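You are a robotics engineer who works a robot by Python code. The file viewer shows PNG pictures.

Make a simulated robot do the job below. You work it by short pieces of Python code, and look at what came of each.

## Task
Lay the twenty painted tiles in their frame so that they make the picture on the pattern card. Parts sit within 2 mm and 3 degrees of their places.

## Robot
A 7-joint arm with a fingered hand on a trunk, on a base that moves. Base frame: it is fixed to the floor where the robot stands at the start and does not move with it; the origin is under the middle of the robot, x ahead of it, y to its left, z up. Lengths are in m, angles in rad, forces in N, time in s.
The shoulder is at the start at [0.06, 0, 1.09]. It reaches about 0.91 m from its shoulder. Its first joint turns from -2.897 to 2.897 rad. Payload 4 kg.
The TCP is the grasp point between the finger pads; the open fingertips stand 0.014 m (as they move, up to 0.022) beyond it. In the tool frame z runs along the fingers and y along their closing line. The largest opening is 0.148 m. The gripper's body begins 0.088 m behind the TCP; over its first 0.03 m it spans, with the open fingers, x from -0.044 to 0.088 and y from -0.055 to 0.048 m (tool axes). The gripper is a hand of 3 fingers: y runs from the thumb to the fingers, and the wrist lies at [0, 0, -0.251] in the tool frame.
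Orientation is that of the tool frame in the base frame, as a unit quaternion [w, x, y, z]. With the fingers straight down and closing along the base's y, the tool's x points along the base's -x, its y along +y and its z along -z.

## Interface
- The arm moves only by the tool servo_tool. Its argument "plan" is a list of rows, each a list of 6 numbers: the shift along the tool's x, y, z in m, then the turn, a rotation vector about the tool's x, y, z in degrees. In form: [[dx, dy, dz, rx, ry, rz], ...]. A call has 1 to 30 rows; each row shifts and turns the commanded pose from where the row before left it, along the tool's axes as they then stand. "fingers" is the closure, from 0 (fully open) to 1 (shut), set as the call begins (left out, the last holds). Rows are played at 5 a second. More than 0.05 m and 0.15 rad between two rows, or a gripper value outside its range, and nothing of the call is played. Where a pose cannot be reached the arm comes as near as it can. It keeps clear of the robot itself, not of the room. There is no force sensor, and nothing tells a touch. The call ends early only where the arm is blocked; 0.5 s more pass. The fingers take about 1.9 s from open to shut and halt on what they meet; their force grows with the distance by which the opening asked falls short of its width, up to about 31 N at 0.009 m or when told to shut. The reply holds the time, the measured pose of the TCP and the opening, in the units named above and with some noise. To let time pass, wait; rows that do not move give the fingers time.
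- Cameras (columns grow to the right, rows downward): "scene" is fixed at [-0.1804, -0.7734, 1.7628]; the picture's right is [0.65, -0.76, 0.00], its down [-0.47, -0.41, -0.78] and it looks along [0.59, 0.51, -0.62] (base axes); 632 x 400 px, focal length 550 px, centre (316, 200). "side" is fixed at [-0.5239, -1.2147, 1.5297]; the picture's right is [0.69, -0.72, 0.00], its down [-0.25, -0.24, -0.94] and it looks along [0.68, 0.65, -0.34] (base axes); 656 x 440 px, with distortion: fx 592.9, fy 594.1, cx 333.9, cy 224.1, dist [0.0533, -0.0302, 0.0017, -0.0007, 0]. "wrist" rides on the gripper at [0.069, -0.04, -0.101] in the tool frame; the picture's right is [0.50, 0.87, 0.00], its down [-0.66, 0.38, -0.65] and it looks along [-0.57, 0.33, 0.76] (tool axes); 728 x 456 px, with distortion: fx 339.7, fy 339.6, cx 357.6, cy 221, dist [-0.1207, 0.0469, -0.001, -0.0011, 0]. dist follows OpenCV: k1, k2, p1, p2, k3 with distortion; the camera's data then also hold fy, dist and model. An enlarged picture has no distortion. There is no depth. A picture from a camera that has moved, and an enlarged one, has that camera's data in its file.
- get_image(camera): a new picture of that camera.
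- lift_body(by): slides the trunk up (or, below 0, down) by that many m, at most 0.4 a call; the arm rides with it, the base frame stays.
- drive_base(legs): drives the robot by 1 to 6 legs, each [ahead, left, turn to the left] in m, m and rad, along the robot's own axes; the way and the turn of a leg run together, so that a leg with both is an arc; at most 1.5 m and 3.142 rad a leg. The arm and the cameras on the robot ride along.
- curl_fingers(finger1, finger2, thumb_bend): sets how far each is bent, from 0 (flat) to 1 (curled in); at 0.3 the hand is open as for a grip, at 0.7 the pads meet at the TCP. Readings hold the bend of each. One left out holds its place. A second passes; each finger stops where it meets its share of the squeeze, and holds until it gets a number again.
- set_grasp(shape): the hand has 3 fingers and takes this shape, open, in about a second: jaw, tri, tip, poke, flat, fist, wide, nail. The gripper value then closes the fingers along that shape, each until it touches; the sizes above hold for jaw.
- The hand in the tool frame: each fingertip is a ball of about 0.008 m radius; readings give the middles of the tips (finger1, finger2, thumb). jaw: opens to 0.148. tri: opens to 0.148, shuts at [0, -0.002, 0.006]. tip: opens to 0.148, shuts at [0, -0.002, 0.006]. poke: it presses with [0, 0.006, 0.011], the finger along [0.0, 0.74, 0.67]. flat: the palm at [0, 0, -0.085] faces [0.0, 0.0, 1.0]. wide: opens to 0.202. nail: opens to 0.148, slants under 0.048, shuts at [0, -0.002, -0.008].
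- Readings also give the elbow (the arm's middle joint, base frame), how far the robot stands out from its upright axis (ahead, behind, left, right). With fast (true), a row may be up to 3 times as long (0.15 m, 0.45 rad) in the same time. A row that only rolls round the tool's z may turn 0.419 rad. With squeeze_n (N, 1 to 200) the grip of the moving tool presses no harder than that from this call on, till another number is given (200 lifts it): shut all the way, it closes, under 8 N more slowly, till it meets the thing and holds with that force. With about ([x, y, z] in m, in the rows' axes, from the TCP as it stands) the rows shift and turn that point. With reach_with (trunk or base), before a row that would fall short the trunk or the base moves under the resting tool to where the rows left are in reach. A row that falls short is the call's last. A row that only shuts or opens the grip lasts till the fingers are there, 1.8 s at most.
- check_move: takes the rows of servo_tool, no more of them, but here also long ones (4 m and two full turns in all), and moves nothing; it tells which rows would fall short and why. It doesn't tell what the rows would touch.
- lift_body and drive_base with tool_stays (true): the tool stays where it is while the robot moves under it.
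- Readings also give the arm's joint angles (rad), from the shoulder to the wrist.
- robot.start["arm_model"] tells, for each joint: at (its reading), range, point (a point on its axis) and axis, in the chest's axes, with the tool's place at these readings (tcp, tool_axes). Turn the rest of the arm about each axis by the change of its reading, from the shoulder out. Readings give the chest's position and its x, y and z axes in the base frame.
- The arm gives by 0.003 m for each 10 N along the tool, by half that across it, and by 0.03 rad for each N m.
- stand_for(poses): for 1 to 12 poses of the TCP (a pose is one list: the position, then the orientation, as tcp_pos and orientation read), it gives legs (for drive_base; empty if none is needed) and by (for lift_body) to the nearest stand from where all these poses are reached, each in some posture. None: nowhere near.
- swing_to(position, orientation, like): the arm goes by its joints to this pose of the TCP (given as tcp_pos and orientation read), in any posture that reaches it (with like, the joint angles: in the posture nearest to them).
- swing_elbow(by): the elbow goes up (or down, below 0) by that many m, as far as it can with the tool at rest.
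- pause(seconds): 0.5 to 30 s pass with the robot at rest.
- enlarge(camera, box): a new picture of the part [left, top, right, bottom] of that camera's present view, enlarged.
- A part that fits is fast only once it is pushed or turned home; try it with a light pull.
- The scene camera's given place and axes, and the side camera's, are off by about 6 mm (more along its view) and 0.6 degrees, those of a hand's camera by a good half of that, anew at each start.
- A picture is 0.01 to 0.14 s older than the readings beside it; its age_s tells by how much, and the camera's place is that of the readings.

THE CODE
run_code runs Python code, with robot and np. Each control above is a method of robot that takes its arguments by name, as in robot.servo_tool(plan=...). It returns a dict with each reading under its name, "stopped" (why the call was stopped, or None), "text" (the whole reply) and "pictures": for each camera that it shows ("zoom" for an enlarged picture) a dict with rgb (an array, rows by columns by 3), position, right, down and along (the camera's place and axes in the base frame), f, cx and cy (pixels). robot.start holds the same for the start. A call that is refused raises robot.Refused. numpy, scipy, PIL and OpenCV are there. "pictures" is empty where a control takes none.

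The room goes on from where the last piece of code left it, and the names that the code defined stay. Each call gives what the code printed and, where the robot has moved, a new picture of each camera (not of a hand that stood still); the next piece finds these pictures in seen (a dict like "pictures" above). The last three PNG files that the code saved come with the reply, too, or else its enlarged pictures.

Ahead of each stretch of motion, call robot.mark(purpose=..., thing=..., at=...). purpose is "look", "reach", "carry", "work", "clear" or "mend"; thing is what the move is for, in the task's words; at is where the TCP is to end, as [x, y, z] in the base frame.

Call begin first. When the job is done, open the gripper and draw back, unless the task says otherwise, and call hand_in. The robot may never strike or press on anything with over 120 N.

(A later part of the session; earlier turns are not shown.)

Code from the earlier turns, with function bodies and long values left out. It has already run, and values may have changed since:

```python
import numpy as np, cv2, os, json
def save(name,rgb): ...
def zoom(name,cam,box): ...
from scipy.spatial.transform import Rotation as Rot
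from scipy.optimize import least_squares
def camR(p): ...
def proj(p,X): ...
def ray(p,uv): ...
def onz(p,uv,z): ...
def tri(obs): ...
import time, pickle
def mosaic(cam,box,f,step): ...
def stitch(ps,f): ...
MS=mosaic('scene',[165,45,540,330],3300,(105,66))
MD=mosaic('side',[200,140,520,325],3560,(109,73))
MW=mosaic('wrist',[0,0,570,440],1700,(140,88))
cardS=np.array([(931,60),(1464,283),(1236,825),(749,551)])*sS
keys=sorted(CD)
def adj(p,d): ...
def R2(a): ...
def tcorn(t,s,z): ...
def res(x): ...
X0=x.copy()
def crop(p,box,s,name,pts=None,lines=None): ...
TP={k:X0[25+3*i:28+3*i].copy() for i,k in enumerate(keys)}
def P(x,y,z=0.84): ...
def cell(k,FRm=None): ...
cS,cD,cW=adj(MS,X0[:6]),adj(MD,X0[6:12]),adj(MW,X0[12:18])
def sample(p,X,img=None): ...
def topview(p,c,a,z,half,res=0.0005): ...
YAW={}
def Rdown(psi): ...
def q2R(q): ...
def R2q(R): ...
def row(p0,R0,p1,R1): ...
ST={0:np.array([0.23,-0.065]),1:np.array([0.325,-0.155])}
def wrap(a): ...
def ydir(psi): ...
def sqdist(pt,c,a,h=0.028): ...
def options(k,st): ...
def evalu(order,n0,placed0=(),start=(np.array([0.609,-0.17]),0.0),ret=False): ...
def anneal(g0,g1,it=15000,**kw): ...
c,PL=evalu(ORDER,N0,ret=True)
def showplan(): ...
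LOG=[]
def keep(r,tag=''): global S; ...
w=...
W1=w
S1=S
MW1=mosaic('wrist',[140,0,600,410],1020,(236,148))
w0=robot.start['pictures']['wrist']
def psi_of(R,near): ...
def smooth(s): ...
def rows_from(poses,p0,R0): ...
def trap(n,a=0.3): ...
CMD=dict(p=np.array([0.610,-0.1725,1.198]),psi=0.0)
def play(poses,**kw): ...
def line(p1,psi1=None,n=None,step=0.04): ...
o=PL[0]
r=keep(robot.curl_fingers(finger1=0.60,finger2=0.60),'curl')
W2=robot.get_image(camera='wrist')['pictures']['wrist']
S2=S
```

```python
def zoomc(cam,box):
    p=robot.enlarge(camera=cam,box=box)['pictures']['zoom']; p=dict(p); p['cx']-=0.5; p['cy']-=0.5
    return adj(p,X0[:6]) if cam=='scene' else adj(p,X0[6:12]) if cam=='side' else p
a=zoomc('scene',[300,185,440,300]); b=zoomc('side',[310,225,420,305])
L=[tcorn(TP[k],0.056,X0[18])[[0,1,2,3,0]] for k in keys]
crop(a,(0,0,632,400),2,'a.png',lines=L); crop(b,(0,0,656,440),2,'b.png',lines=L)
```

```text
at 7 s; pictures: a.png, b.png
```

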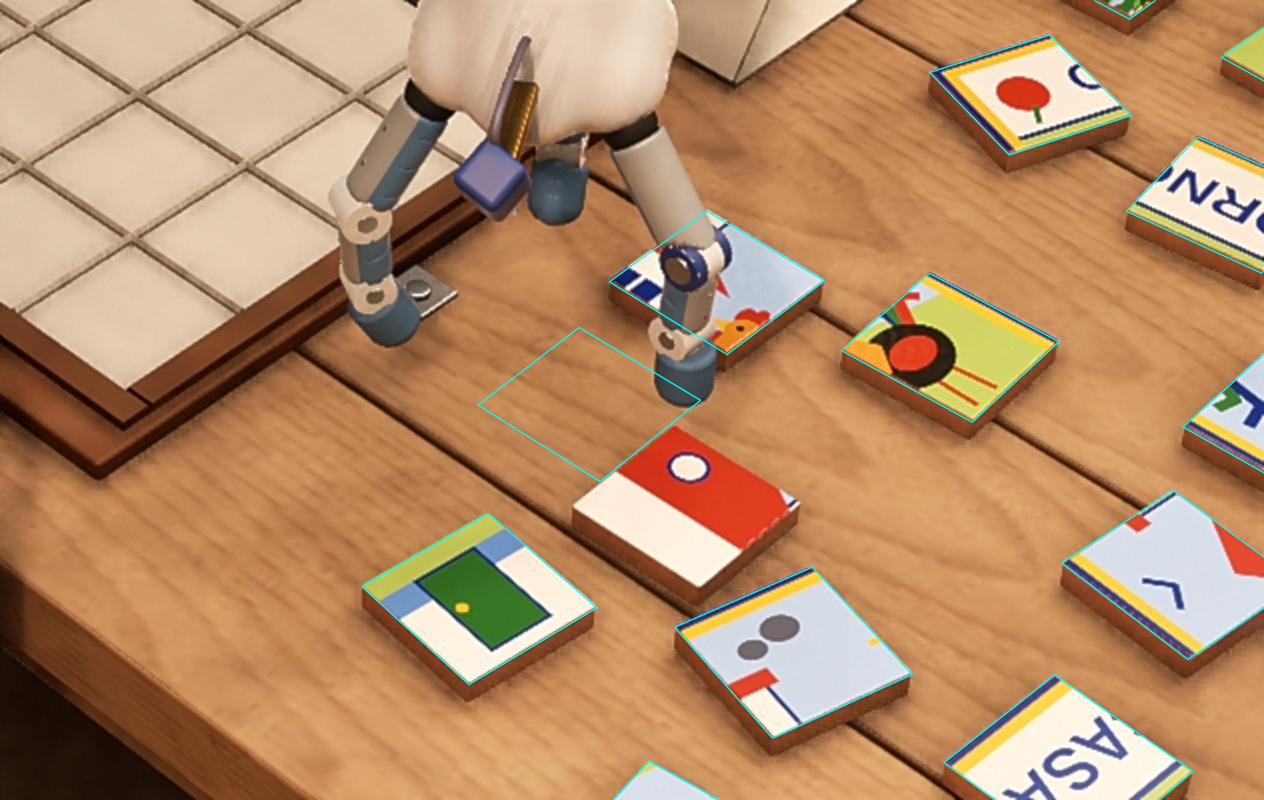

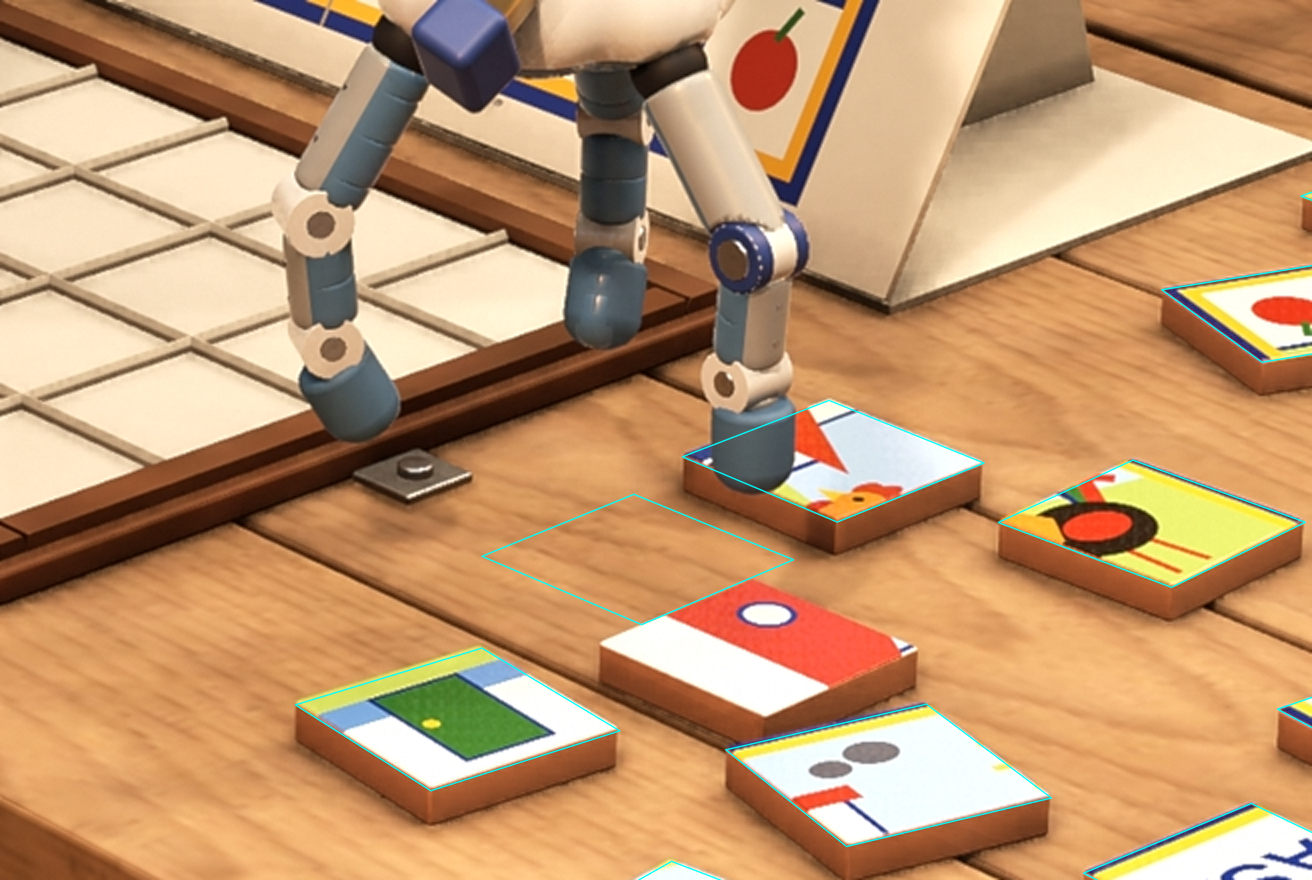

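```python
print(robot.check_move(plan=[[0,0,0,0,0,0]])['text'])
Pn=onz(a,(np.array([(572,509),(676,426),(801,503),(697,587)])+0.5)/2-0.5,X0[18]); print(Pn,Pn.mean(0))
Pn=onz(b,(np.array([(600,645),(754,580),(918,649),(764,716)])+0.5)/2-0.5,X0[18]); print(Pn,Pn.mean(0))
def tipsW(S):
    return np.array(S['tcp_pos'])+np.array(S['fingertips'])@q2R(S['orientation']).T
print(tipsW(S))
a=zoomc('scene',[320,190,400,255]); b=zoomc('side',[320,230,400,283])
crop(a,(0,0,632,400),2,'a.png',pts=tipsW(S)); crop(b,(0,0,656,440),2,'b.png',pts=tipsW(S))
crop(W2,(0,0,728,456),2,'c.png',pts=tipsW(S))
```

```text
every row is in reach
fingertips at the last pose, as now bent (base frame): [[0.599, -0.162, 0.871], [0.681, -0.166, 0.871], [0.636, -0.254, 0.872]]
[[ 0.5929 -0.2391  0.8266]
 [ 0.6496 -0.2418  0.8266]
 [ 0.6468 -0.2971  0.8266]
 [ 0.591  -0.2934  0.8266]] [ 0.6201 -0.2678  0.8266]
[[ 0.5939 -0.2386  0.8266]
 [ 0.6495 -0.2413  0.8266]
 [ 0.6467 -0.2965  0.8266]
 [ 0.5916 -0.2934  0.8266]] [ 0.6204 -0.2674  0.8266]
[[ 0.5988 -0.1625  0.872 ]
 [ 0.6802 -0.1662  0.8715]
 [ 0.6345 -0.254   0.8727]]
at 7 s; pictures: scene, wrist, side, a.png, b.png, c.png
```

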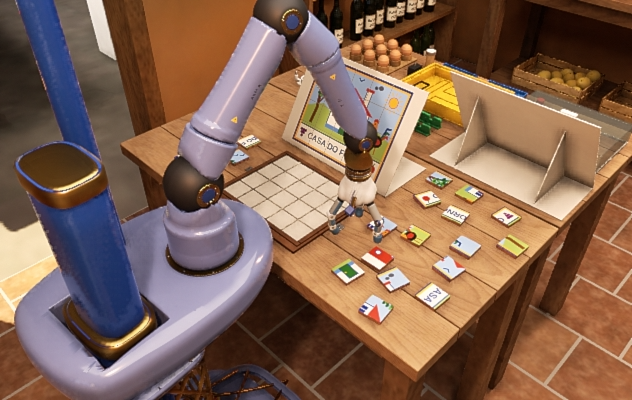

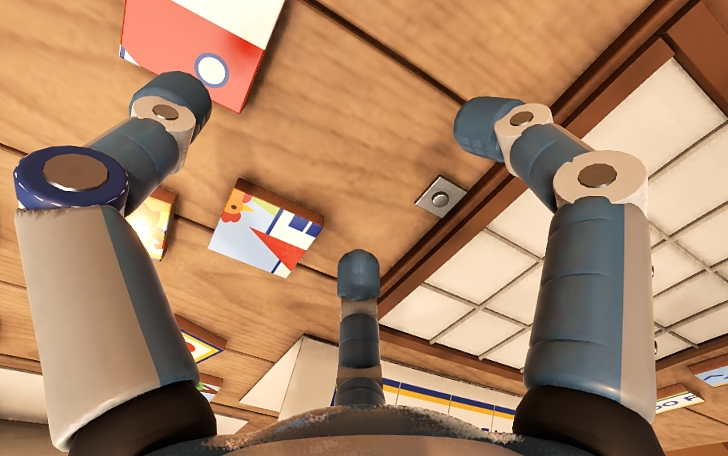

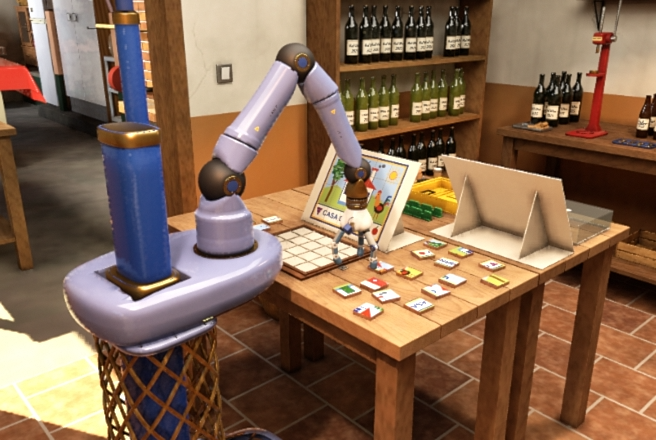

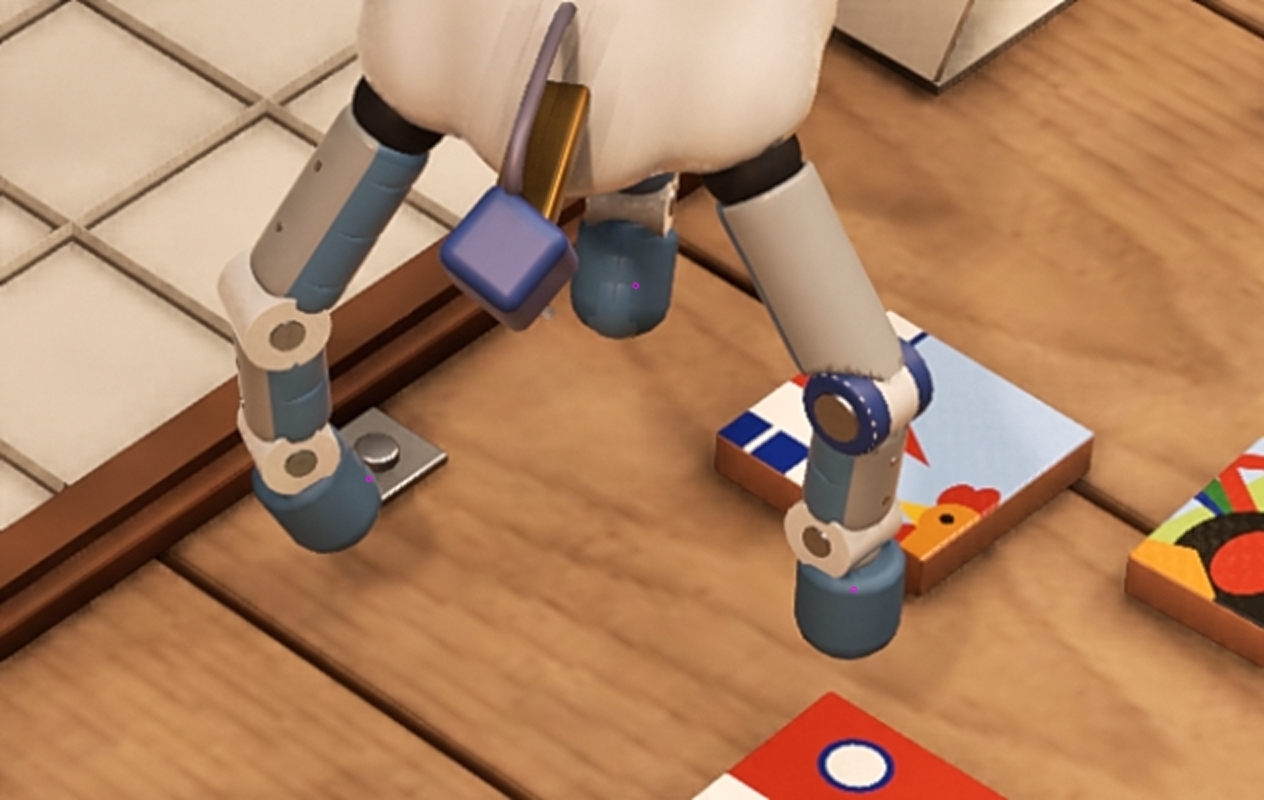

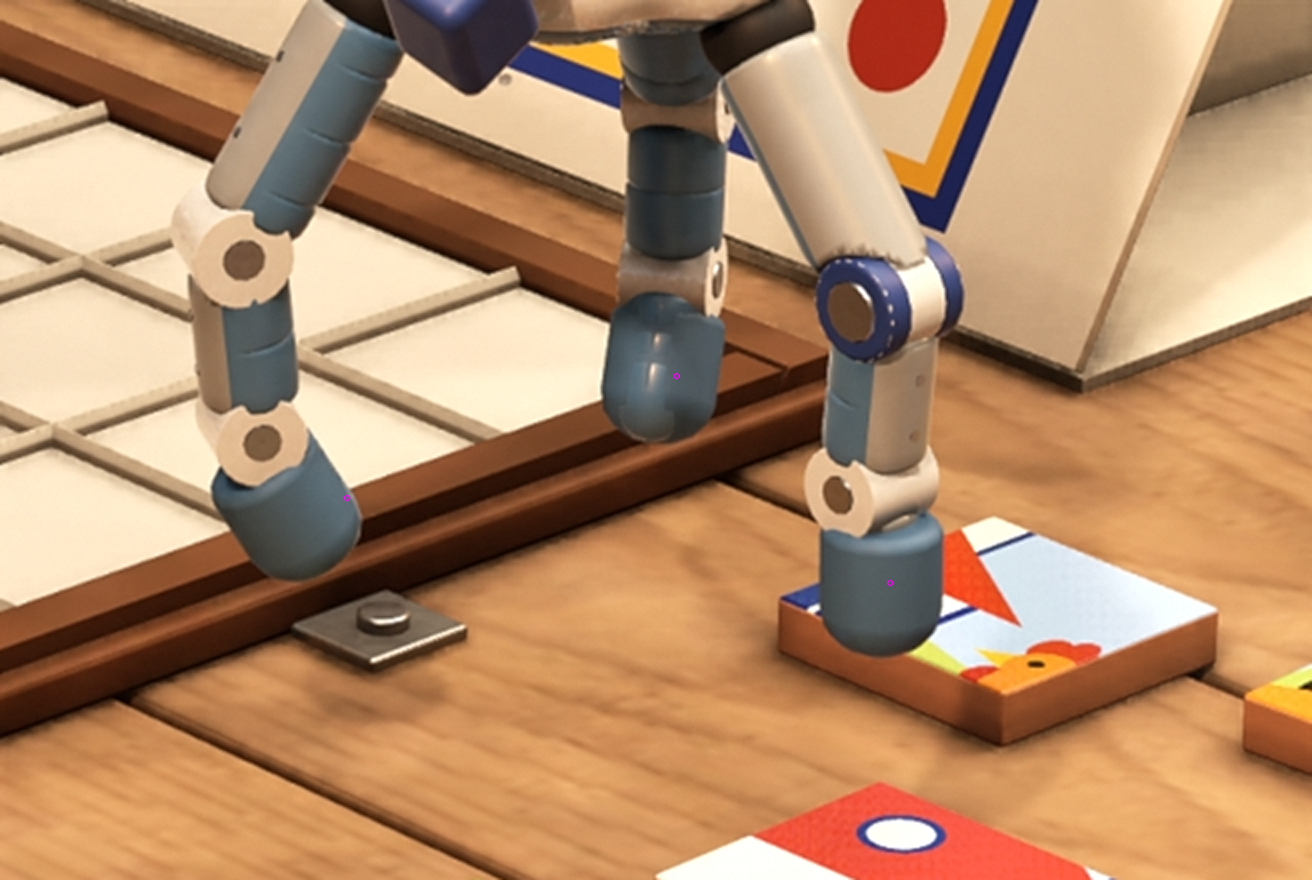

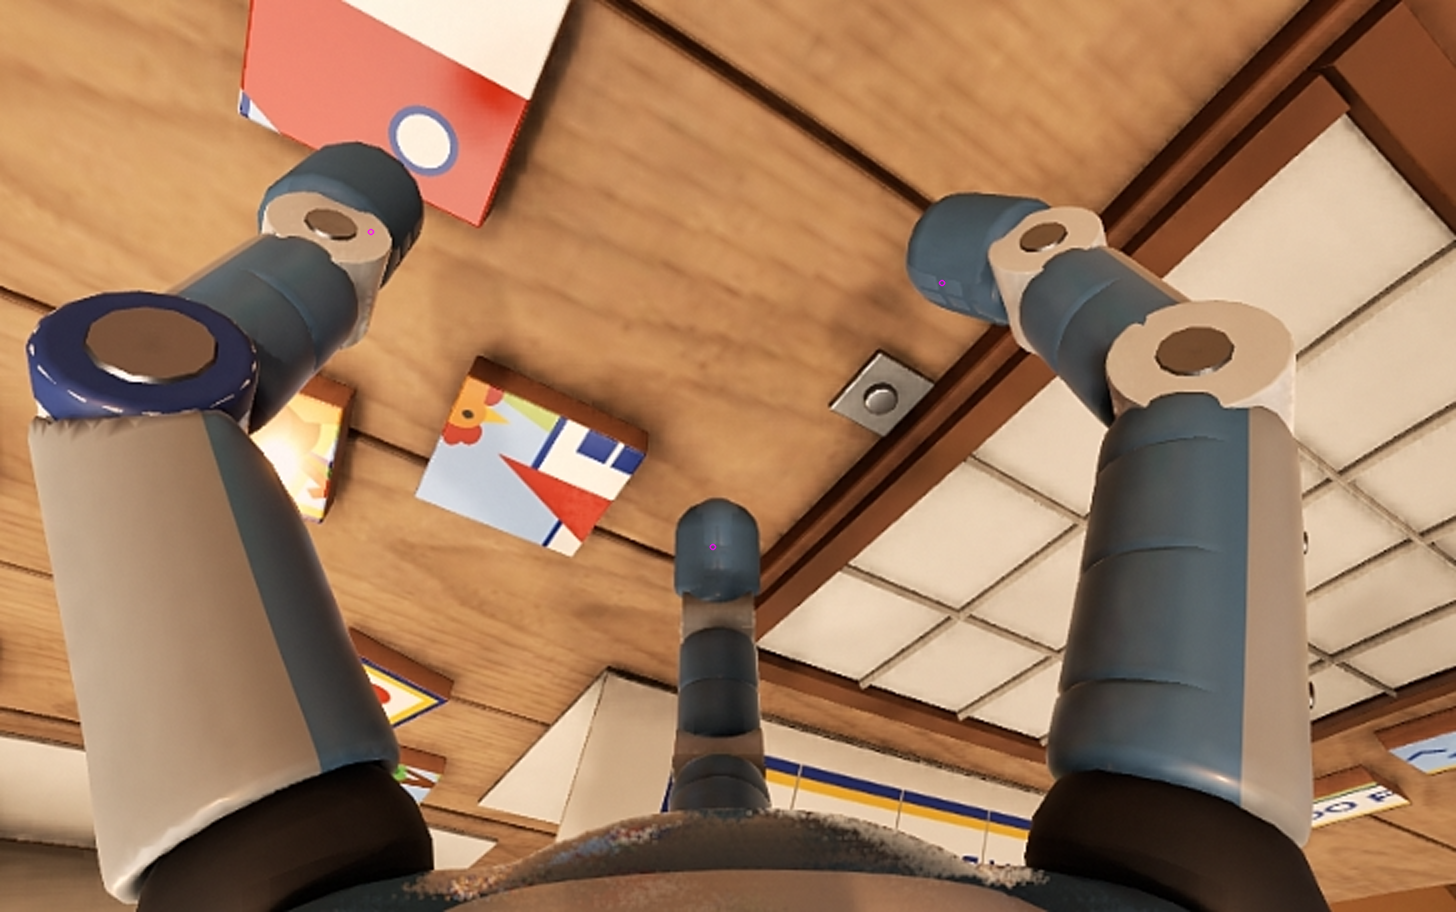

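```python
TP[(1,2)][:2]=[0.6203,-0.2676]
ST[0]=np.array([0.228,-0.064])
OP={(k,s):options(k,s) for k in keys for s in (0,1)}
g1=[(1,0),(2,3),(3,0),(2,0)]; g0=[k for k in keys if k not in g1]
kw=dict(start=(CMD['p'][:2],CMD['psi']))
Bs=sorted([anneal(g0,g1,it=20000,**kw) for i in range(8)],key=lambda b:b[0])
for b in Bs: print(round(b[0],2),b[1])
B=Bs[0]; ORDER=B[1][0]+B[1][1]; N0=len(B[1][0]); c,PL=evalu(ORDER,N0,ret=True,**kw); showplan()
```

```text
36.54 [[(1, 2), (3, 3), (1, 1), (3, 2), (0, 4), (0, 2), (3, 4), (2, 2), (0, 3), (2, 4)], [(1, 0), (1, 4), (1, 3), (3, 0), (0, 0), (0, 1), (2, 0), (2, 3), (3, 1), (2, 1)]]
36.63 [[(1, 2), (3, 3), (1, 1), (3, 2), (0, 4), (0, 2), (3, 4), (2, 2), (0, 3), (2, 4)], [(1, 0), (2, 3), (1, 4), (1, 3), (3, 0), (0, 0), (0, 1), (2, 0), (3, 1), (2, 1)]]
36.68 [[(1, 2), (3, 3), (3, 4), (2, 4), (1, 1), (3, 2), (2, 2), (0, 2)], [(1, 0), (0, 4), (3, 0), (0, 0), (0, 1), (1, 4), (1, 3), (0, 3), (2, 3), (2, 0), (3, 1), (2, 1)]]
36.71 [[(1, 2), (3, 3), (3, 4), (2, 4), (1, 1), (3, 2), (2, 2)], [(0, 2), (1, 0), (0, 4), (3, 0), (0, 0), (0, 1), (1, 4), (1, 3), (2, 0), (2, 3), (0, 3), (3, 1), (2, 1)]]
36.81 [[(1, 2), (3, 3), (3, 4), (2, 4), (1, 1), (3, 2), (2, 2)], [(0, 2), (1, 0), (0, 4), (3, 0), (0, 0), (0, 1), (2, 0), (1, 4), (3, 1), (2, 1), (1, 3), (0, 3), (2, 3)]]
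36.84 [[(1, 2), (3, 3), (3, 4), (2, 4), (1, 1), (3, 2), (2, 2), (0, 4)], [(0, 2), (1, 0), (1, 4), (3, 0), (0, 0), (0, 1), (1, 3), (0, 3), (2, 3), (2, 0), (3, 1), (2, 1)]]
38.17 [[(3, 3), (1, 2), (3, 4), (2, 4), (1, 1), (3, 2), (2, 2), (0, 2)], [(1, 0), (0, 4), (3, 0), (0, 0), (0, 1), (2, 0), (3, 1), (1, 4), (2, 1), (1, 3), (0, 3), (2, 3)]]
38.62 [[(3, 1), (2, 1), (3, 3), (1, 1), (0, 2), (3, 4), (2, 4), (2, 2), (1, 2)], [(1, 0), (0, 4), (3, 0), (0, 0), (0, 1), (1, 4), (1, 3), (0, 3), (2, 3), (2, 0), (3, 2)]]
0 (1, 2) -92 -94 0  {(2, 2): 0.0049}
1 (3, 3) -267 -94 0.9  {}
2 (1, 1) -177 -94 0  {}
3 (3, 2) -189 -94 0.2  {}
4 (0, 4) -84 -4 0  {}
5 (0, 2) -11 -184 0  {}
6 (3, 4) -204 -94 0.4  {}
7 (2, 2) -101 -4 0  {}
8 (0, 3) -19 -94 0  {}
9 (2, 4) -90 -184 0  {}
10 (1, 0) -184 -94 0  {}
11 (1, 4) -93 -4 0  {}
12 (1, 3) -3 -4 0 drop {}
13 (3, 0) -10 85 0.7  {}
14 (0, 0) 88 -4 0.1  {}
15 (0, 1) -7 -94 0 drop {}
16 (2, 0) -96 -184 0.4  {}
17 (2, 3) -186 -94 0.4 drop {}
18 (3, 1) -6 85 0  {}
19 (2, 1) 79 -94 0 drop {}
at 7 s; pictures: none, as the robot has not moved
```

```python
k=(1,3); o=[o for o in OP[k,0] if o['kp']==-1][0]; print(np.degrees([o['pk'],o['pp']]),o['a'],o['block'])
robot.mark(purpose='reach',thing='tile with the rooster head',at=[*map(float,o['a']),0.835])
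r=play(line([*o['a'],0.868],o['pk'],n=14)); print(r['text'])
W3=robot.get_image(camera='wrist')['pictures']['wrist']; S3=S; print(W3['position'],W3['along'],W3['right'])
a=zoomc('scene',[340,175,420,240]); b=zoomc('side',[335,222,415,275])
crop(a,(0,0,632,400),2,'a.png',pts=tipsW(S)); crop(b,(0,0,656,440),2,'b.png',pts=tipsW(S))
```

```text
[-93.9199 -94.1972] [ 0.7474 -0.2093] {}
t 10.6 n 14 stopped None tcp-cmd mm [-1.6 -1.7 -0.9] rot deg [-0.07  0.25 -0.05] q [-0.145, 0.887, -0.618, 1.733, 0.705, 0.761, -0.764] trunk [-0.58, 0.01]
time_s: 10.6
tcp_pos: [0.7458, -0.211, 0.8671]
orientation: [-0.001, 0.731, 0.682, -0.002]
width: 0.0689
shape: fingers
bend: [0.6, 0.6, 0.4]
fingertips: [[0.0231, 0.0135, 0.0054], [-0.0228, 0.013, 0.0057], [0.0002, -0.0668, 0.0061]]
joint angles: [-0.145, 0.887, -0.618, 1.733, 0.705, 0.761, -0.764]
elbow: [0.5651, -0.0451, 1.3362]
joints allow a turn about the tool's z of: [4.014, -3.491]
trunk travel left (down, up): [-0.58, 0.01]
robot x, y, heading: [0.2279, -0.0662, -0.004]
stands out: [0.577, 0.352, 0.318, 0.309]
chest position: [0.228, -0.0632, 1.1446]
chest axes: [[1.0, -0.0026, -0.0004], [0.0026, 1.0, 0.0], [0.0004, 0.0, 1.0]]
[ 0.7117 -0.1387  0.9672] [ 0.2842 -0.5873 -0.7578] [ 0.8983  0.4393 -0.0034]
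at 11 s; pictures: scene, wrist, side, a.png, b.png
```

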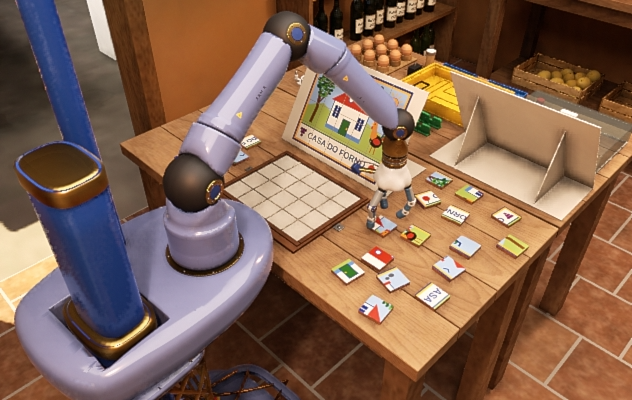

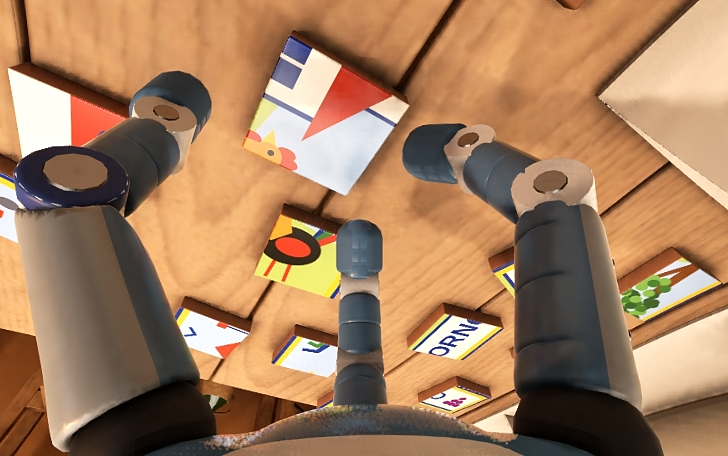

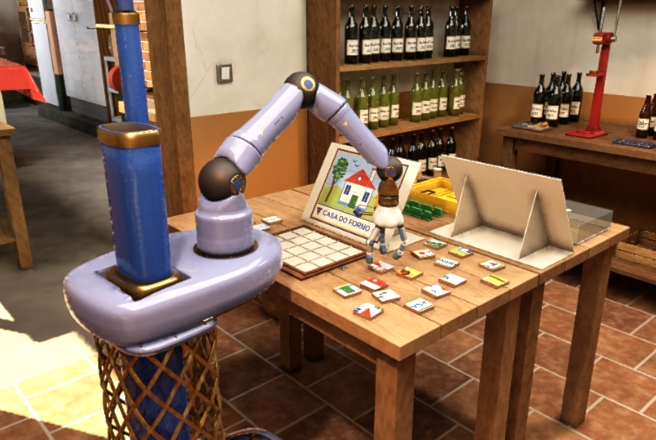

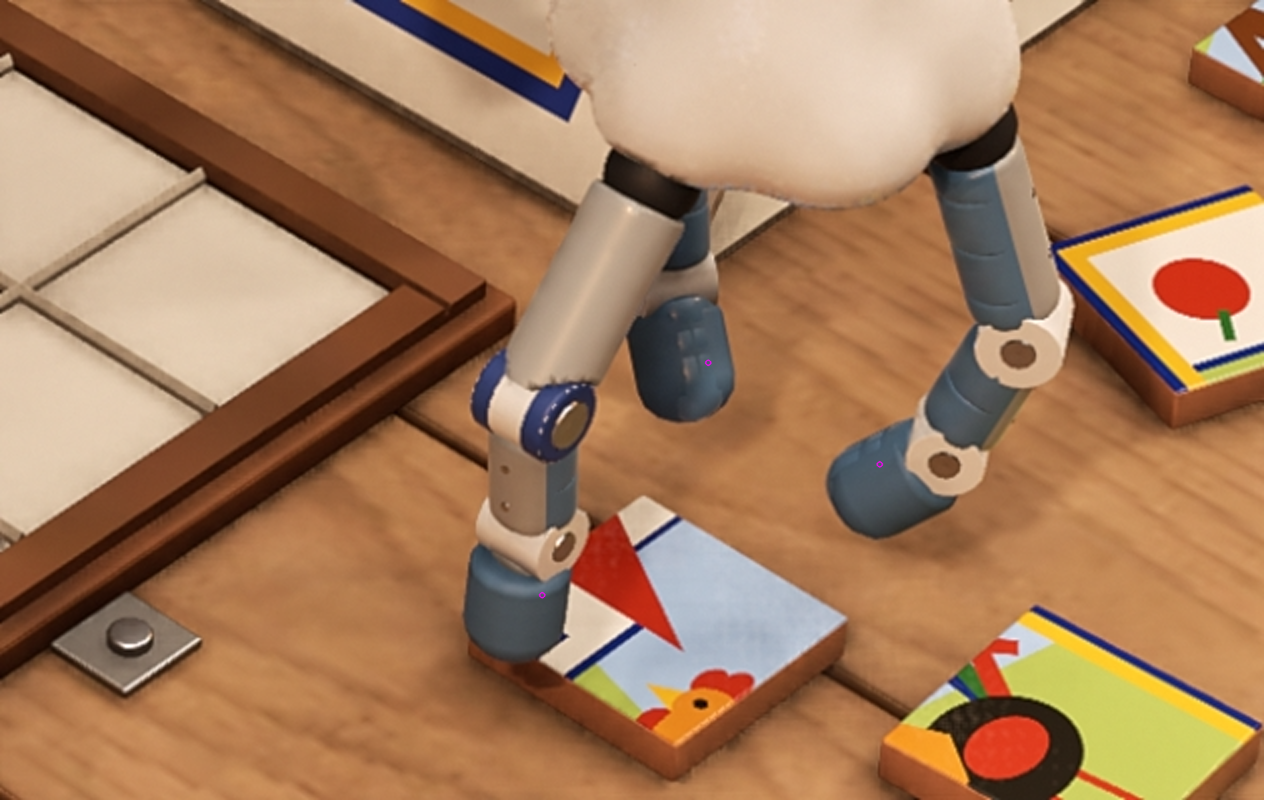

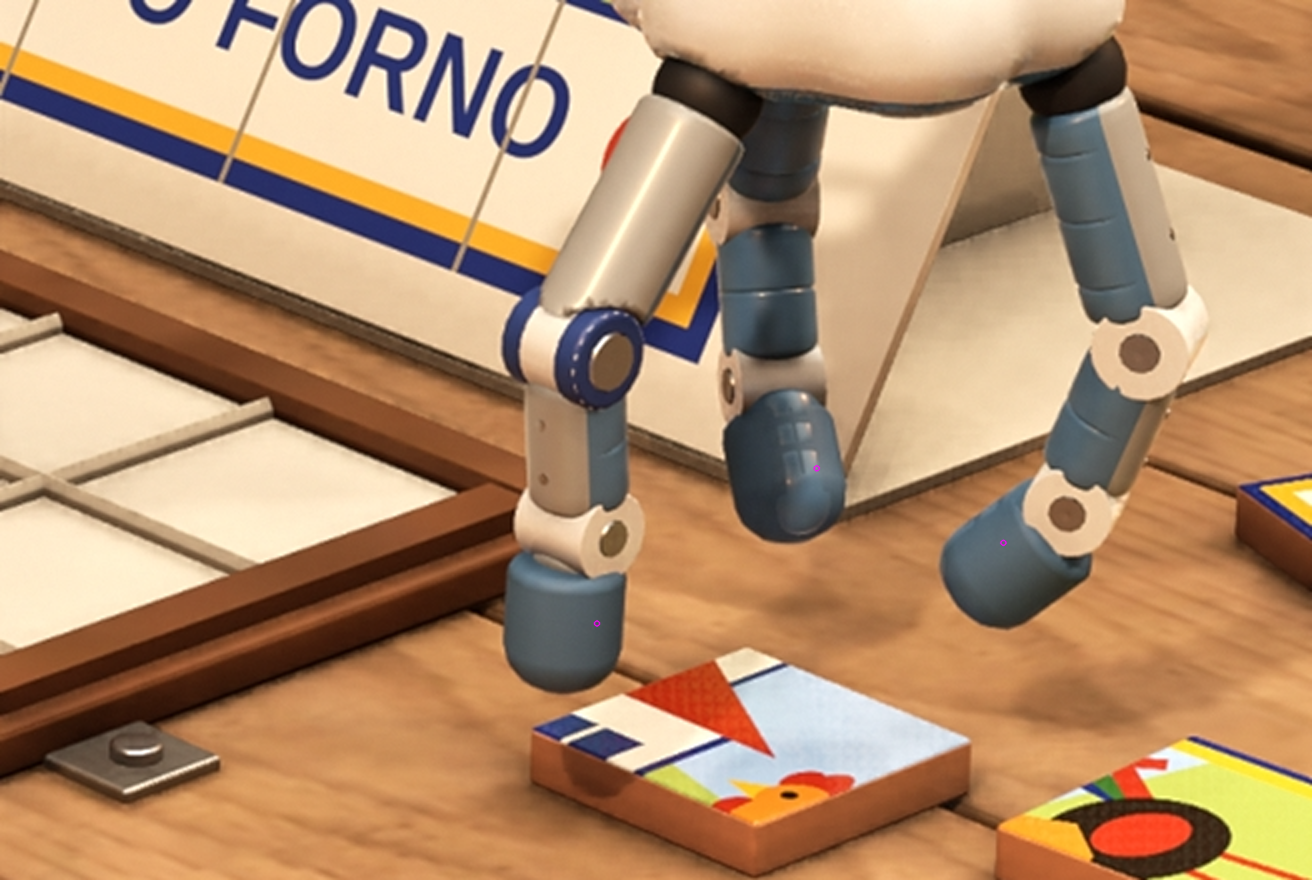

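```python
# refine the card homography on its grid lines
from scipy.ndimage import map_coordinates, gaussian_filter
NC=180
def cardwarp(H): return cv2.warpPerspective(cS['rgb'],H,(5*NC,4*NC),flags=cv2.WARP_INVERSE_MAP|cv2.INTER_CUBIC)
Hc=cv2.getPerspectiveTransform(np.float32([[0,0],[5*NC,0],[5*NC,4*NC],[0,4*NC]])-0.5,np.float32(cardS))
for it in range(2):
    cd=cardwarp(Hc).astype(float); tan=np.array([172,135,100.]); obs=[]
    for ax,nl,ln in ((0,5,4*NC),(1,4,5*NC)):
        A=cd if ax==0 else cd.transpose(1,0,2)
        for j in range(1,nl):
            for t in range(40,ln-40,6):
                pr=A[t-2:t+3,j*NC-8:j*NC+8].mean(0); bg=(pr[:2].mean(0)+pr[-2:].mean(0))/2
                if np.abs(pr[:2].mean(0)-pr[-2:].mean(0)).max()>8: continue
                d=np.linalg.norm(pr-bg,axis=1); d=np.maximum(d-0.3*d.max(),0)
                if d.max()<20: continue
                u=j*NC-8+(d*np.arange(16)).sum()/d.sum(); obs.append((ax,j*NC-0.5,u,t))
    obs=np.array(obs)
    def rf(h):
        H=np.eye(3)+np.r_[h,0].reshape(3,3)*[[1e-3,1e-3,1],[1e-3,1e-3,1],[1e-6,1e-6,0]]
        pt=np.where(obs[:,:1]==0,obs[:,[2,3]],obs[:,[3,2]]); q=np.c_[pt,np.ones(len(pt))]@H.T; q=q[:,:2]/q[:,2:]
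        rf.H=H; return np.where(obs[:,0]==0,q[:,0],q[:,1])-obs[:,1]
    s=least_squares(rf,np.zeros(8),loss='soft_l1',f_scale=0.3); print(len(obs),np.std(rf(np.zeros(8))),np.median(np.abs(rf(s.x)))); Hc=Hc@np.linalg.inv(rf.H)
CARD=cardwarp(Hc)
RES=0.06/NC; M=9  # template margin px (3 mm inside the cell)
g_=(np.arange(M,NC-M)+0.5)*RES-0.03
TU,TV=np.meshgrid(-g_,-g_,indexing='ij'); TXY=np.stack([TU,TV],-1)
def templ(k): return CARD[k[0]*NC+M:(k[0]+1)*NC-M,k[1]*NC+M:(k[1]+1)*NC-M].astype(np.float32)
def bp(im,w,s1,s2):
    f=lambda s:cv2.GaussianBlur(im*w[...,None],(0,0),s)/(cv2.GaussianBlur(w,(0,0),s)[...,None]+1e-4)
    return f(s1)-f(s2)
def photofit(p,k,ptsfun,x0,steps,mask=None,sig=(6,3,1.5),T=None,prior=None):
    img=p['rgb'].astype(np.float32); T=templ(k) if T is None else T; x=np.array(x0,float); H,W=img.shape[:2]
    mk=np.ones((H,W),np.float32) if mask is None else mask.astype(np.float32)
    mk=mk.copy(); mk[:2]=0;mk[-2:]=0;mk[:,:2]=0;mk[:,-2:]=0
    for s in sig:
        for it in range(6):
            X=ptsfun(x); w=(sample(p,X,mk)>0.99).astype(np.float32)
            if w.mean()<0.25: return None
            Tb=bp(T,w,s,s*4); I=lambda xx:bp(sample(p,ptsfun(xx),img),w,s*0.9,s*4)
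            I0=I(x); sel=cv2.erode(w,np.ones((3,3)))>0
            A=np.linalg.lstsq(Tb[sel],I0[sel],rcond=None)[0]; e=(I0[sel]-Tb[sel]@A)
            J=np.stack([((I(x+np.eye(len(x))[i]*steps[i])-I(x-np.eye(len(x))[i]*steps[i]))[sel]/2).ravel() for i in range(len(x))],1)
            en=np.linalg.norm(e,axis=1); c=max(3*np.median(en),0.8*np.sqrt(np.mean(I0[sel]**2))); ww=np.repeat(1/(1+(en/c)**2),3)
            Hh=J.T@(J*ww[:,None]); d=-np.linalg.solve(Hh+1e-6*np.trace(Hh)*np.eye(len(x)),J.T@(e.ravel()*ww)); d=np.clip(d*1.2,-3*s,3*s); x+=d*steps
            if np.abs(d).max()<0.03*s: break
    return dict(x=x,fit=1-np.sum(e**2)/np.sum(I0[sel]**2),vis=w.mean(),H=Hh)
def flat(z): return lambda x: np.dstack([TXY@R2(x[2]).T+x[:2],np.full(TXY.shape[:2],z)])
def fit_tile(p,k,x0,z,mask=None,**kw): return photofit(p,k,flat(z),x0,np.array([3e-4,3e-4,0.01]),mask,**kw)
TT={k:np.r_[TP[k][:2],YAW[k]] for k in keys}
T0={k:v.copy() for k,v in TT.items()}; T0[(1,2)][:2]=[0.6392,-0.2112]
cW1=adj(MW1,X0[12:18]); t0=time.time()
FITS={}
for k in keys:
    s=str(k)
    for n,c in (('S',cS),('D',cD),('W0',cW),('W1',cW1)):
        f=fit_tile(c,k,T0[k],X0[18])
        if f and f['fit']>0.7 and f['vis']>0.9: FITS[n,k]=f; s+=' | %s %s %.2f'%(n,np.round((f['x']-T0[k])*[1000,1000,57.3],1),f['fit'])
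    print(s)
print(time.time()-t0)
```

```text
608 1.3714795361405352 0.10544663799311138
616 0.13656450145603144 0.09065736497868215
(0, 0) | D [ 0.5  2.2 -0.1] 0.81 | W0 [ 0.9  0.9 -0.1] 0.97
(0, 1) | S [ 1.   2.2 -0.1] 0.94 | D [ 1.1  2.5 -0.4] 0.86 | W0 [ 1.6  0.9 -0.1] 0.96 | W1 [ 0.8  2.  -0. ] 0.96
(0, 2) | S [1.1 0.1 0.8] 0.99 | D [1.4 0.8 0.8] 0.96
(0, 3) | S [1.  0.2 0.3] 0.99 | D [1.6 1.1 0.3] 0.95
(0, 4) | D [0.8 2.6 0.1] 0.85 | W0 [0.4 0.4 0.3] 0.99
(1, 0) | S [2.2 1.2 0.7] 0.98 | D [1.7 1.2 0.6] 0.89 | W1 [4.3 1.9 0.8] 0.98
(1, 1) | S [0.7 0.6 0.6] 0.99 | D [1.5 1.6 0.5] 0.97
(1, 2) | S [ 0.6  0.9 -0.5] 0.98 | D [ 1.2  1.7 -0.5] 0.92 | W0 [ 0.8 -0.4 -0.6] 0.99 | W1 [ 1.1  0.3 -0.5] 0.98
(1, 3) | S [ 1.1  0.8 -0.5] 0.99 | D [ 1.3  1.4 -0.7] 0.93 | W0 [ 1.4 -0.4 -0.4] 0.98 | W1 [ 1.9  0.4 -0.3] 0.97
(1, 4) | S [1.7 0.7 0.3] 0.99 | D [1.7 1.2 0.2] 0.95
(2, 0) | S [ 2.   0.2 -1.3] 0.98 | D [ 1.8  0.6 -1.3] 0.95
(2, 1) | S [ 0.4  2.  -1.4] 0.97 | D [ 0.9  2.5 -1.7] 0.83 | W0 [ 0.4  0.5 -1.4] 0.98
(2, 2) | S [0.7 1.1 0.1] 0.99 | D [1.5 2.  0.1] 0.94 | W0 [ 0.8 -0.5  0.2] 0.98
(2, 3) | S [ 2.3  1.  -0.9] 0.99 | D [ 1.7  1.  -0.6] 0.90 | W1 [ 4.4  1.8 -0.8] 0.97
(2, 4) | S [1.7 0.6 0. ] 0.98 | D [1.7 1.2 0.1] 0.91 | W1 [2.7 0.5 0.1] 0.97
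(3, 0) | S [ 2.3  0.6 -0.6] 0.99 | D [ 1.9  0.7 -0.7] 0.95
(3, 1) | S [ 0.4  0.2 -0.3] 0.99 | D [ 0.9  1.  -0.3] 0.98 | W0 [ 0.5 -0.6 -0. ] 0.98
(3, 2) | D [0.1 1.8 0.5] 0.86 | W0 [1.1 0.6 0.8] 0.98 | W1 [0.3 1.8 0.8] 0.98
(3, 3) | S [1.8 0.8 0.4] 0.98 | D [1.6 1.1 0.6] 0.94 | W1 [3.4 1.2 0.5] 0.98
(3, 4) | S [ 1.1  0.5 -0.2] 0.99 | D [ 0.5  0.6 -0.2] 0.91 | W1 [ 2.7  0.8 -0. ] 0.97
34.144760608673096
at 11 s; pictures: none, as the robot has not moved
```

```python
POLY=[[(128,98),(150,75),(175,69),(205,82),(214,103),(208,130),(190,165),(150,195),(130,215),(165,290),(205,375),(220,440),(220,456),(40,456),(45,400),(15,215),(11,170),(35,146),(85,143),(128,115)],
[(334,230),(345,218),(372,218),(385,235),(386,410),(333,410)],
[(400,150),(410,125),(440,120),(490,120),(500,140),(545,158),(590,160),(600,210),(645,385),(665,456),(500,456),(512,400),(512,225),(465,192),(420,183)],
[(200,430),(330,400),(420,400),(520,430),(520,456),(200,456)]]
def mkmask(polys,d=5):
    m=np.ones((456,728),np.uint8)
    for pl in polys: cv2.fillPoly(m,[np.array(pl,np.int32)],0)
    return cv2.erode(m,np.ones((d,d),np.uint8))
MASK=mkmask(POLY)
def half(p):
    q=dict(p); q['cx']=p['cx']-HP; q['cy']=p['cy']-HP; return q
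HP=0.5
def adjW(p,h):
    # h: shift and turn in the camera's own axes
    R=camR(p); q=dict(p); q['position']=p['position']+h[:3]@R; q['right'],q['down'],q['along']=Rot.from_rotvec(h[3:6]).as_matrix().T@R; return q
R_=camR(MW); HE=np.r_[R_@X0[12:15],R_@X0[15:18]]
# does the raw picture agree with the enlarged ones (half pixel)?
for hp in (0,0.5):
    HP=hp; f=fit_tile(adjW(half(W1),HE),(1,3),FITS['W1',(1,3)]['x'],X0[18],sig=(4,3)); g=fit_tile(adjW(half(W1),HE),(3,4),FITS['W1',(3,4)]['x'],X0[18],sig=(4,3)); print(hp,(f['x']-FITS['W1',(1,3)]['x'])*1000,(g['x']-FITS['W1',(3,4)]['x'])*1000)
HP=0.5
PICS={'S':MS,'D':MD,'W0':MW,'W1':MW1,'W2':half(W2),'W3':half(W3)}
CAM0={'S':cS,'D':cD,'W0':cW,'W1':cW1,'W2':adjW(PICS['W2'],HE),'W3':adjW(PICS['W3'],HE)}
for n in ('W2','W3'):
    for k in keys:
        f=fit_tile(CAM0[n],k,TT[k]+[0.001,0.001,0],X0[18],MASK if n=='W3' else mkmask(POLY[:2]+POLY[3:]))
        if f and f['fit']>0.8 and f['vis']>0.85: FITS[n,k]=f; print(n,k,np.round((f['x']-TT[k])*[1000,1000,57.3],1),round(f['fit'],2),round(f['vis'],2))
```

```text
0 [-0.1797 -0.8125 -0.1327] [-0.4534 -0.9504  1.667 ]
0.5 [0.1252 0.0836 0.508 ] [0.0694 0.0576 2.1445]
W2 (1, 3) [ 1.6 -1.3 -0.5] 0.97 1.0
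W3 (1, 3) [ 4.5  2.9 -0.5] 0.96 1.0
at 11 s; pictures: none, as the robot has not moved
```

```python
OBS={}
def addobs(n,k,f,cam,z,kk=None): OBS[n,kk or k]=proj(cam,tcorn(f['x'],0.044,z))
for (n,k),f in FITS.items(): addobs(n,k,f,CAM0[n],X0[18],('old',) if k==(1,2) and n in('S','D','W0','W1') else None)
TE={k:TT[k].copy() for k in keys}; TE[('old',)]=T0[(1,2)].copy()
GL=dict(S=X0[:6].copy(),D=X0[6:12].copy(),HE=HE.copy(),z=X0[18],sc=1.0); DP={}
def camof(n,G=None,D=None):
    G=G or GL; D=DP if D is None else D
    if n[0] in 'SD': return adj(PICS[n],G[n[0]])
    return adj(adjW(PICS[n],G['HE']),D.get(n,np.zeros(6)))
def bundle(sp=0.0003,sr=0.0005,verbose=True):
    tk=sorted({k for n,k in OBS},key=str); wn=sorted({n for n,k in OBS if n[0]=='W'})
    x0=np.r_[GL['S'],GL['D'],GL['HE'],GL['z'],GL['sc'],np.concatenate([TE[k] for k in tk]),np.concatenate([DP.get(n,np.zeros(6)) for n in wn])]
    def un(x):
        G=dict(S=x[:6],D=x[6:12],HE=x[12:18],z=x[18],sc=x[19]); T={k:x[20+3*i:23+3*i] for i,k in enumerate(tk)}; o=20+3*len(tk)
        return G,T,{n:x[o+6*i:o+6*i+6] for i,n in enumerate(wn)}
    def rf(x):
        G,T,D=un(x); C={n:camof(n,G,D) for n in {n for n,k in OBS}}; r=[]
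        for (n,k),uv in OBS.items():
            sg={'S':0.6,'D':0.6}.get(n[0],max(0.4,C[n]['f']*0.0005)); r.append(((proj(C[n],tcorn(T[k],0.044*G['sc'],G['z']))-uv)/sg).ravel())
        r+=[x[:12]/np.tile([.004,.004,.004,.006,.006,.006],2),x[12:18]/np.array([.002]*3+[.0035]*3),[(x[19]-1)/0.01]]+[D[n]/np.array([sp]*3+[sr]*3) for n in wn]
        return np.concatenate(r)
    s=least_squares(rf,x0,loss='soft_l1',x_scale=0.01); G,T,D=un(s.x); GL.update(G); TE.update(T); DP.update(D)
    sd=np.sqrt(np.diag(np.linalg.inv(s.jac.T@s.jac)))
    if verbose:
        print('rms',np.sqrt(np.mean(s.fun**2)),'max',np.abs(s.fun).max()); print(G); print('sd HE,z,sc',sd[12:20]*1000)
        for n in wn: print(n,(D[n]*1000).round(2),sum(1 for a,b in OBS if a==n))
bundle()
for n in ('W2','W3'):
    c=camof(n)
    for k in keys:
        f=fit_tile(c,k,TE.get(k,TT[k]),GL['z'],MASK if n=='W3' else mkmask(POLY[:2]+POLY[3:]))
        if f:
            print(n,k,np.round((f['x']-TE[k])*[1000,1000,57.3],1),round(f['fit'],2),round(f['vis'],2))
            if f['fit']>0.75 and f['vis']>0.55: addobs(n,k,f,c,GL['z'])
bundle()
```

```text
rms 0.2822067652247455 max 1.832631191134039
{'S': array([ 0.0001, -0.0022,  0.0007, -0.0014,  0.0043,  0.0065]), 'D': array([-0.0015,  0.0017, -0.0018,  0.0003, -0.0071, -0.0007]), 'HE': array([-0.001 ,  0.003 ,  0.0013,  0.0034,  0.0039,  0.0019]), 'z': np.float64(0.8277256383031573), 'sc': np.float64(1.0014279975771647)}
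sd HE,z,sc [0.4396 1.5593 1.6935 0.8643 1.2138 1.4212 2.3402 1.48  ]
W0 [-0.02  0.05 -0.03 -0.02  0.04  0.31] 9
W1 [-0.02 -0.55  0.   -0.05  0.09 -0.55] 9
W2 [ 0.08  0.42  0.06  0.11 -0.05  0.11] 1
W3 [-0.03 -0.02 -0.02 -0.    0.01  0.01] 1
W2 (0, 1) [-0.3  1.2 -1.5] 0.53 0.33
W2 (1, 2) [ 3.6 -1.  -0.3] 0.93 0.63
W2 (1, 3) [-0. -0.  0.] 0.97 1.0
W2 (3, 2) [-0.2  0.5  0.4] 0.36 1.0
W3 (0, 2) [-0.   0.2  0. ] 0.91 0.75
W3 (1, 0) [ 2.7 -0.4 -0. ] 0.91 0.94
W3 (1, 2) [ 4.1 -1.7 -0. ] 0.99 0.32
W3 (1, 3) [-0.  0. -0.] 0.95 1.0
W3 (1, 4) [-0.1 -0.3 -0.3] 0.91 0.82
W3 (2, 4) [ 0.  -0.1 -0.1] 0.97 0.76
W3 (3, 0) [ 1.4 -1.1 -0.1] 0.74 0.73
W3 (3, 3) [ 0.8 -0.6 -0. ] 0.93 1.0
rms 0.3377697890204548 max 2.7208709026721474
{'S': array([-0.0006, -0.0016,  0.0007, -0.0019,  0.0036,  0.0066]), 'D': array([-0.002 ,  0.0018, -0.0015, -0.0001, -0.0074, -0.0007]), 'HE': array([-0.0005,  0.0028,  0.0013,  0.0027,  0.0033,  0.0007]), 'z': np.float64(0.8278195091605376), 'sc': np.float64(1.0012494000017869)}
sd HE,z,sc [0.3891 1.5142 1.6743 0.74   1.133  1.3102 2.278  1.3214]
W0 [-0.04  0.04 -0.15  0.23  0.26  0.12] 9
W1 [-0.09 -0.46  0.06  0.17  0.15 -0.52] 9
W2 [ 0.18  0.36  0.3   0.1  -0.14  0.09] 2
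W3 [-0.02 -0.02 -0.14 -0.16  1.36  0.19] 6
at 11 s; pictures: none, as the robot has not moved
```

```python
for s_,w_ in ((robot.start,w0),(S1,W1),(S2,W2),(S3,W3)):
    R=q2R(s_['orientation']); print((R.T@(w_['position']-np.array(s_['tcp_pos']))*1000).round(1),(camR(w_)@R).round(4).ravel())
def zraw(cam,box):
    p=dict(robot.enlarge(camera=cam,box=box)['pictures']['zoom']); p['cx']-=0.5; p['cy']-=0.5; return p
ZS3=zraw('scene',[345,180,430,240]); ZD3=zraw('side',[340,230,425,280])
def sil(p,c3,axis,rad=0.0135):
    im=cv2.GaussianBlur(p['rgb'].astype(np.float32),(0,0),0.7); sc=(im[...,2]-im[...,0])/(im.sum(2)+30)
    return sc
cs,cd_=adj(ZS3,GL['S']),adj(ZD3,GL['D'])
for nm,c in (('a',cs),('b',cd_),('c',W3)):
    sc=sil(c,None,None); im=c['rgb'].copy(); m=(sc>-0.04).astype(np.uint8)
    ct,_=cv2.findContours(m,cv2.RETR_LIST,cv2.CHAIN_APPROX_NONE); cv2.drawContours(im,ct,-1,(255,255,0),1); save(nm+'.png',cv2.resize(im,None,fx=2,fy=2))
```

```text
[  67.2  -39.5 -100.5] [ 0.5027  0.8645  0.0009 -0.6525  0.3801 -0.6556 -0.5671  0.329   0.7551]
[  67.7  -37.6 -101.8] [ 0.5028  0.8644  0.0011 -0.6528  0.3805 -0.655  -0.5666  0.3286  0.7556]
[  68.   -38.9 -100.3] [ 0.4996  0.8663  0.0005 -0.6566  0.3791 -0.652  -0.565   0.3254  0.7582]
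[  69.6  -39.4 -100. ] [ 0.5004  0.8658 -0.001  -0.656   0.3785 -0.653  -0.565   0.3274  0.7573]
at 11 s; pictures: a.png, b.png, c.png
```

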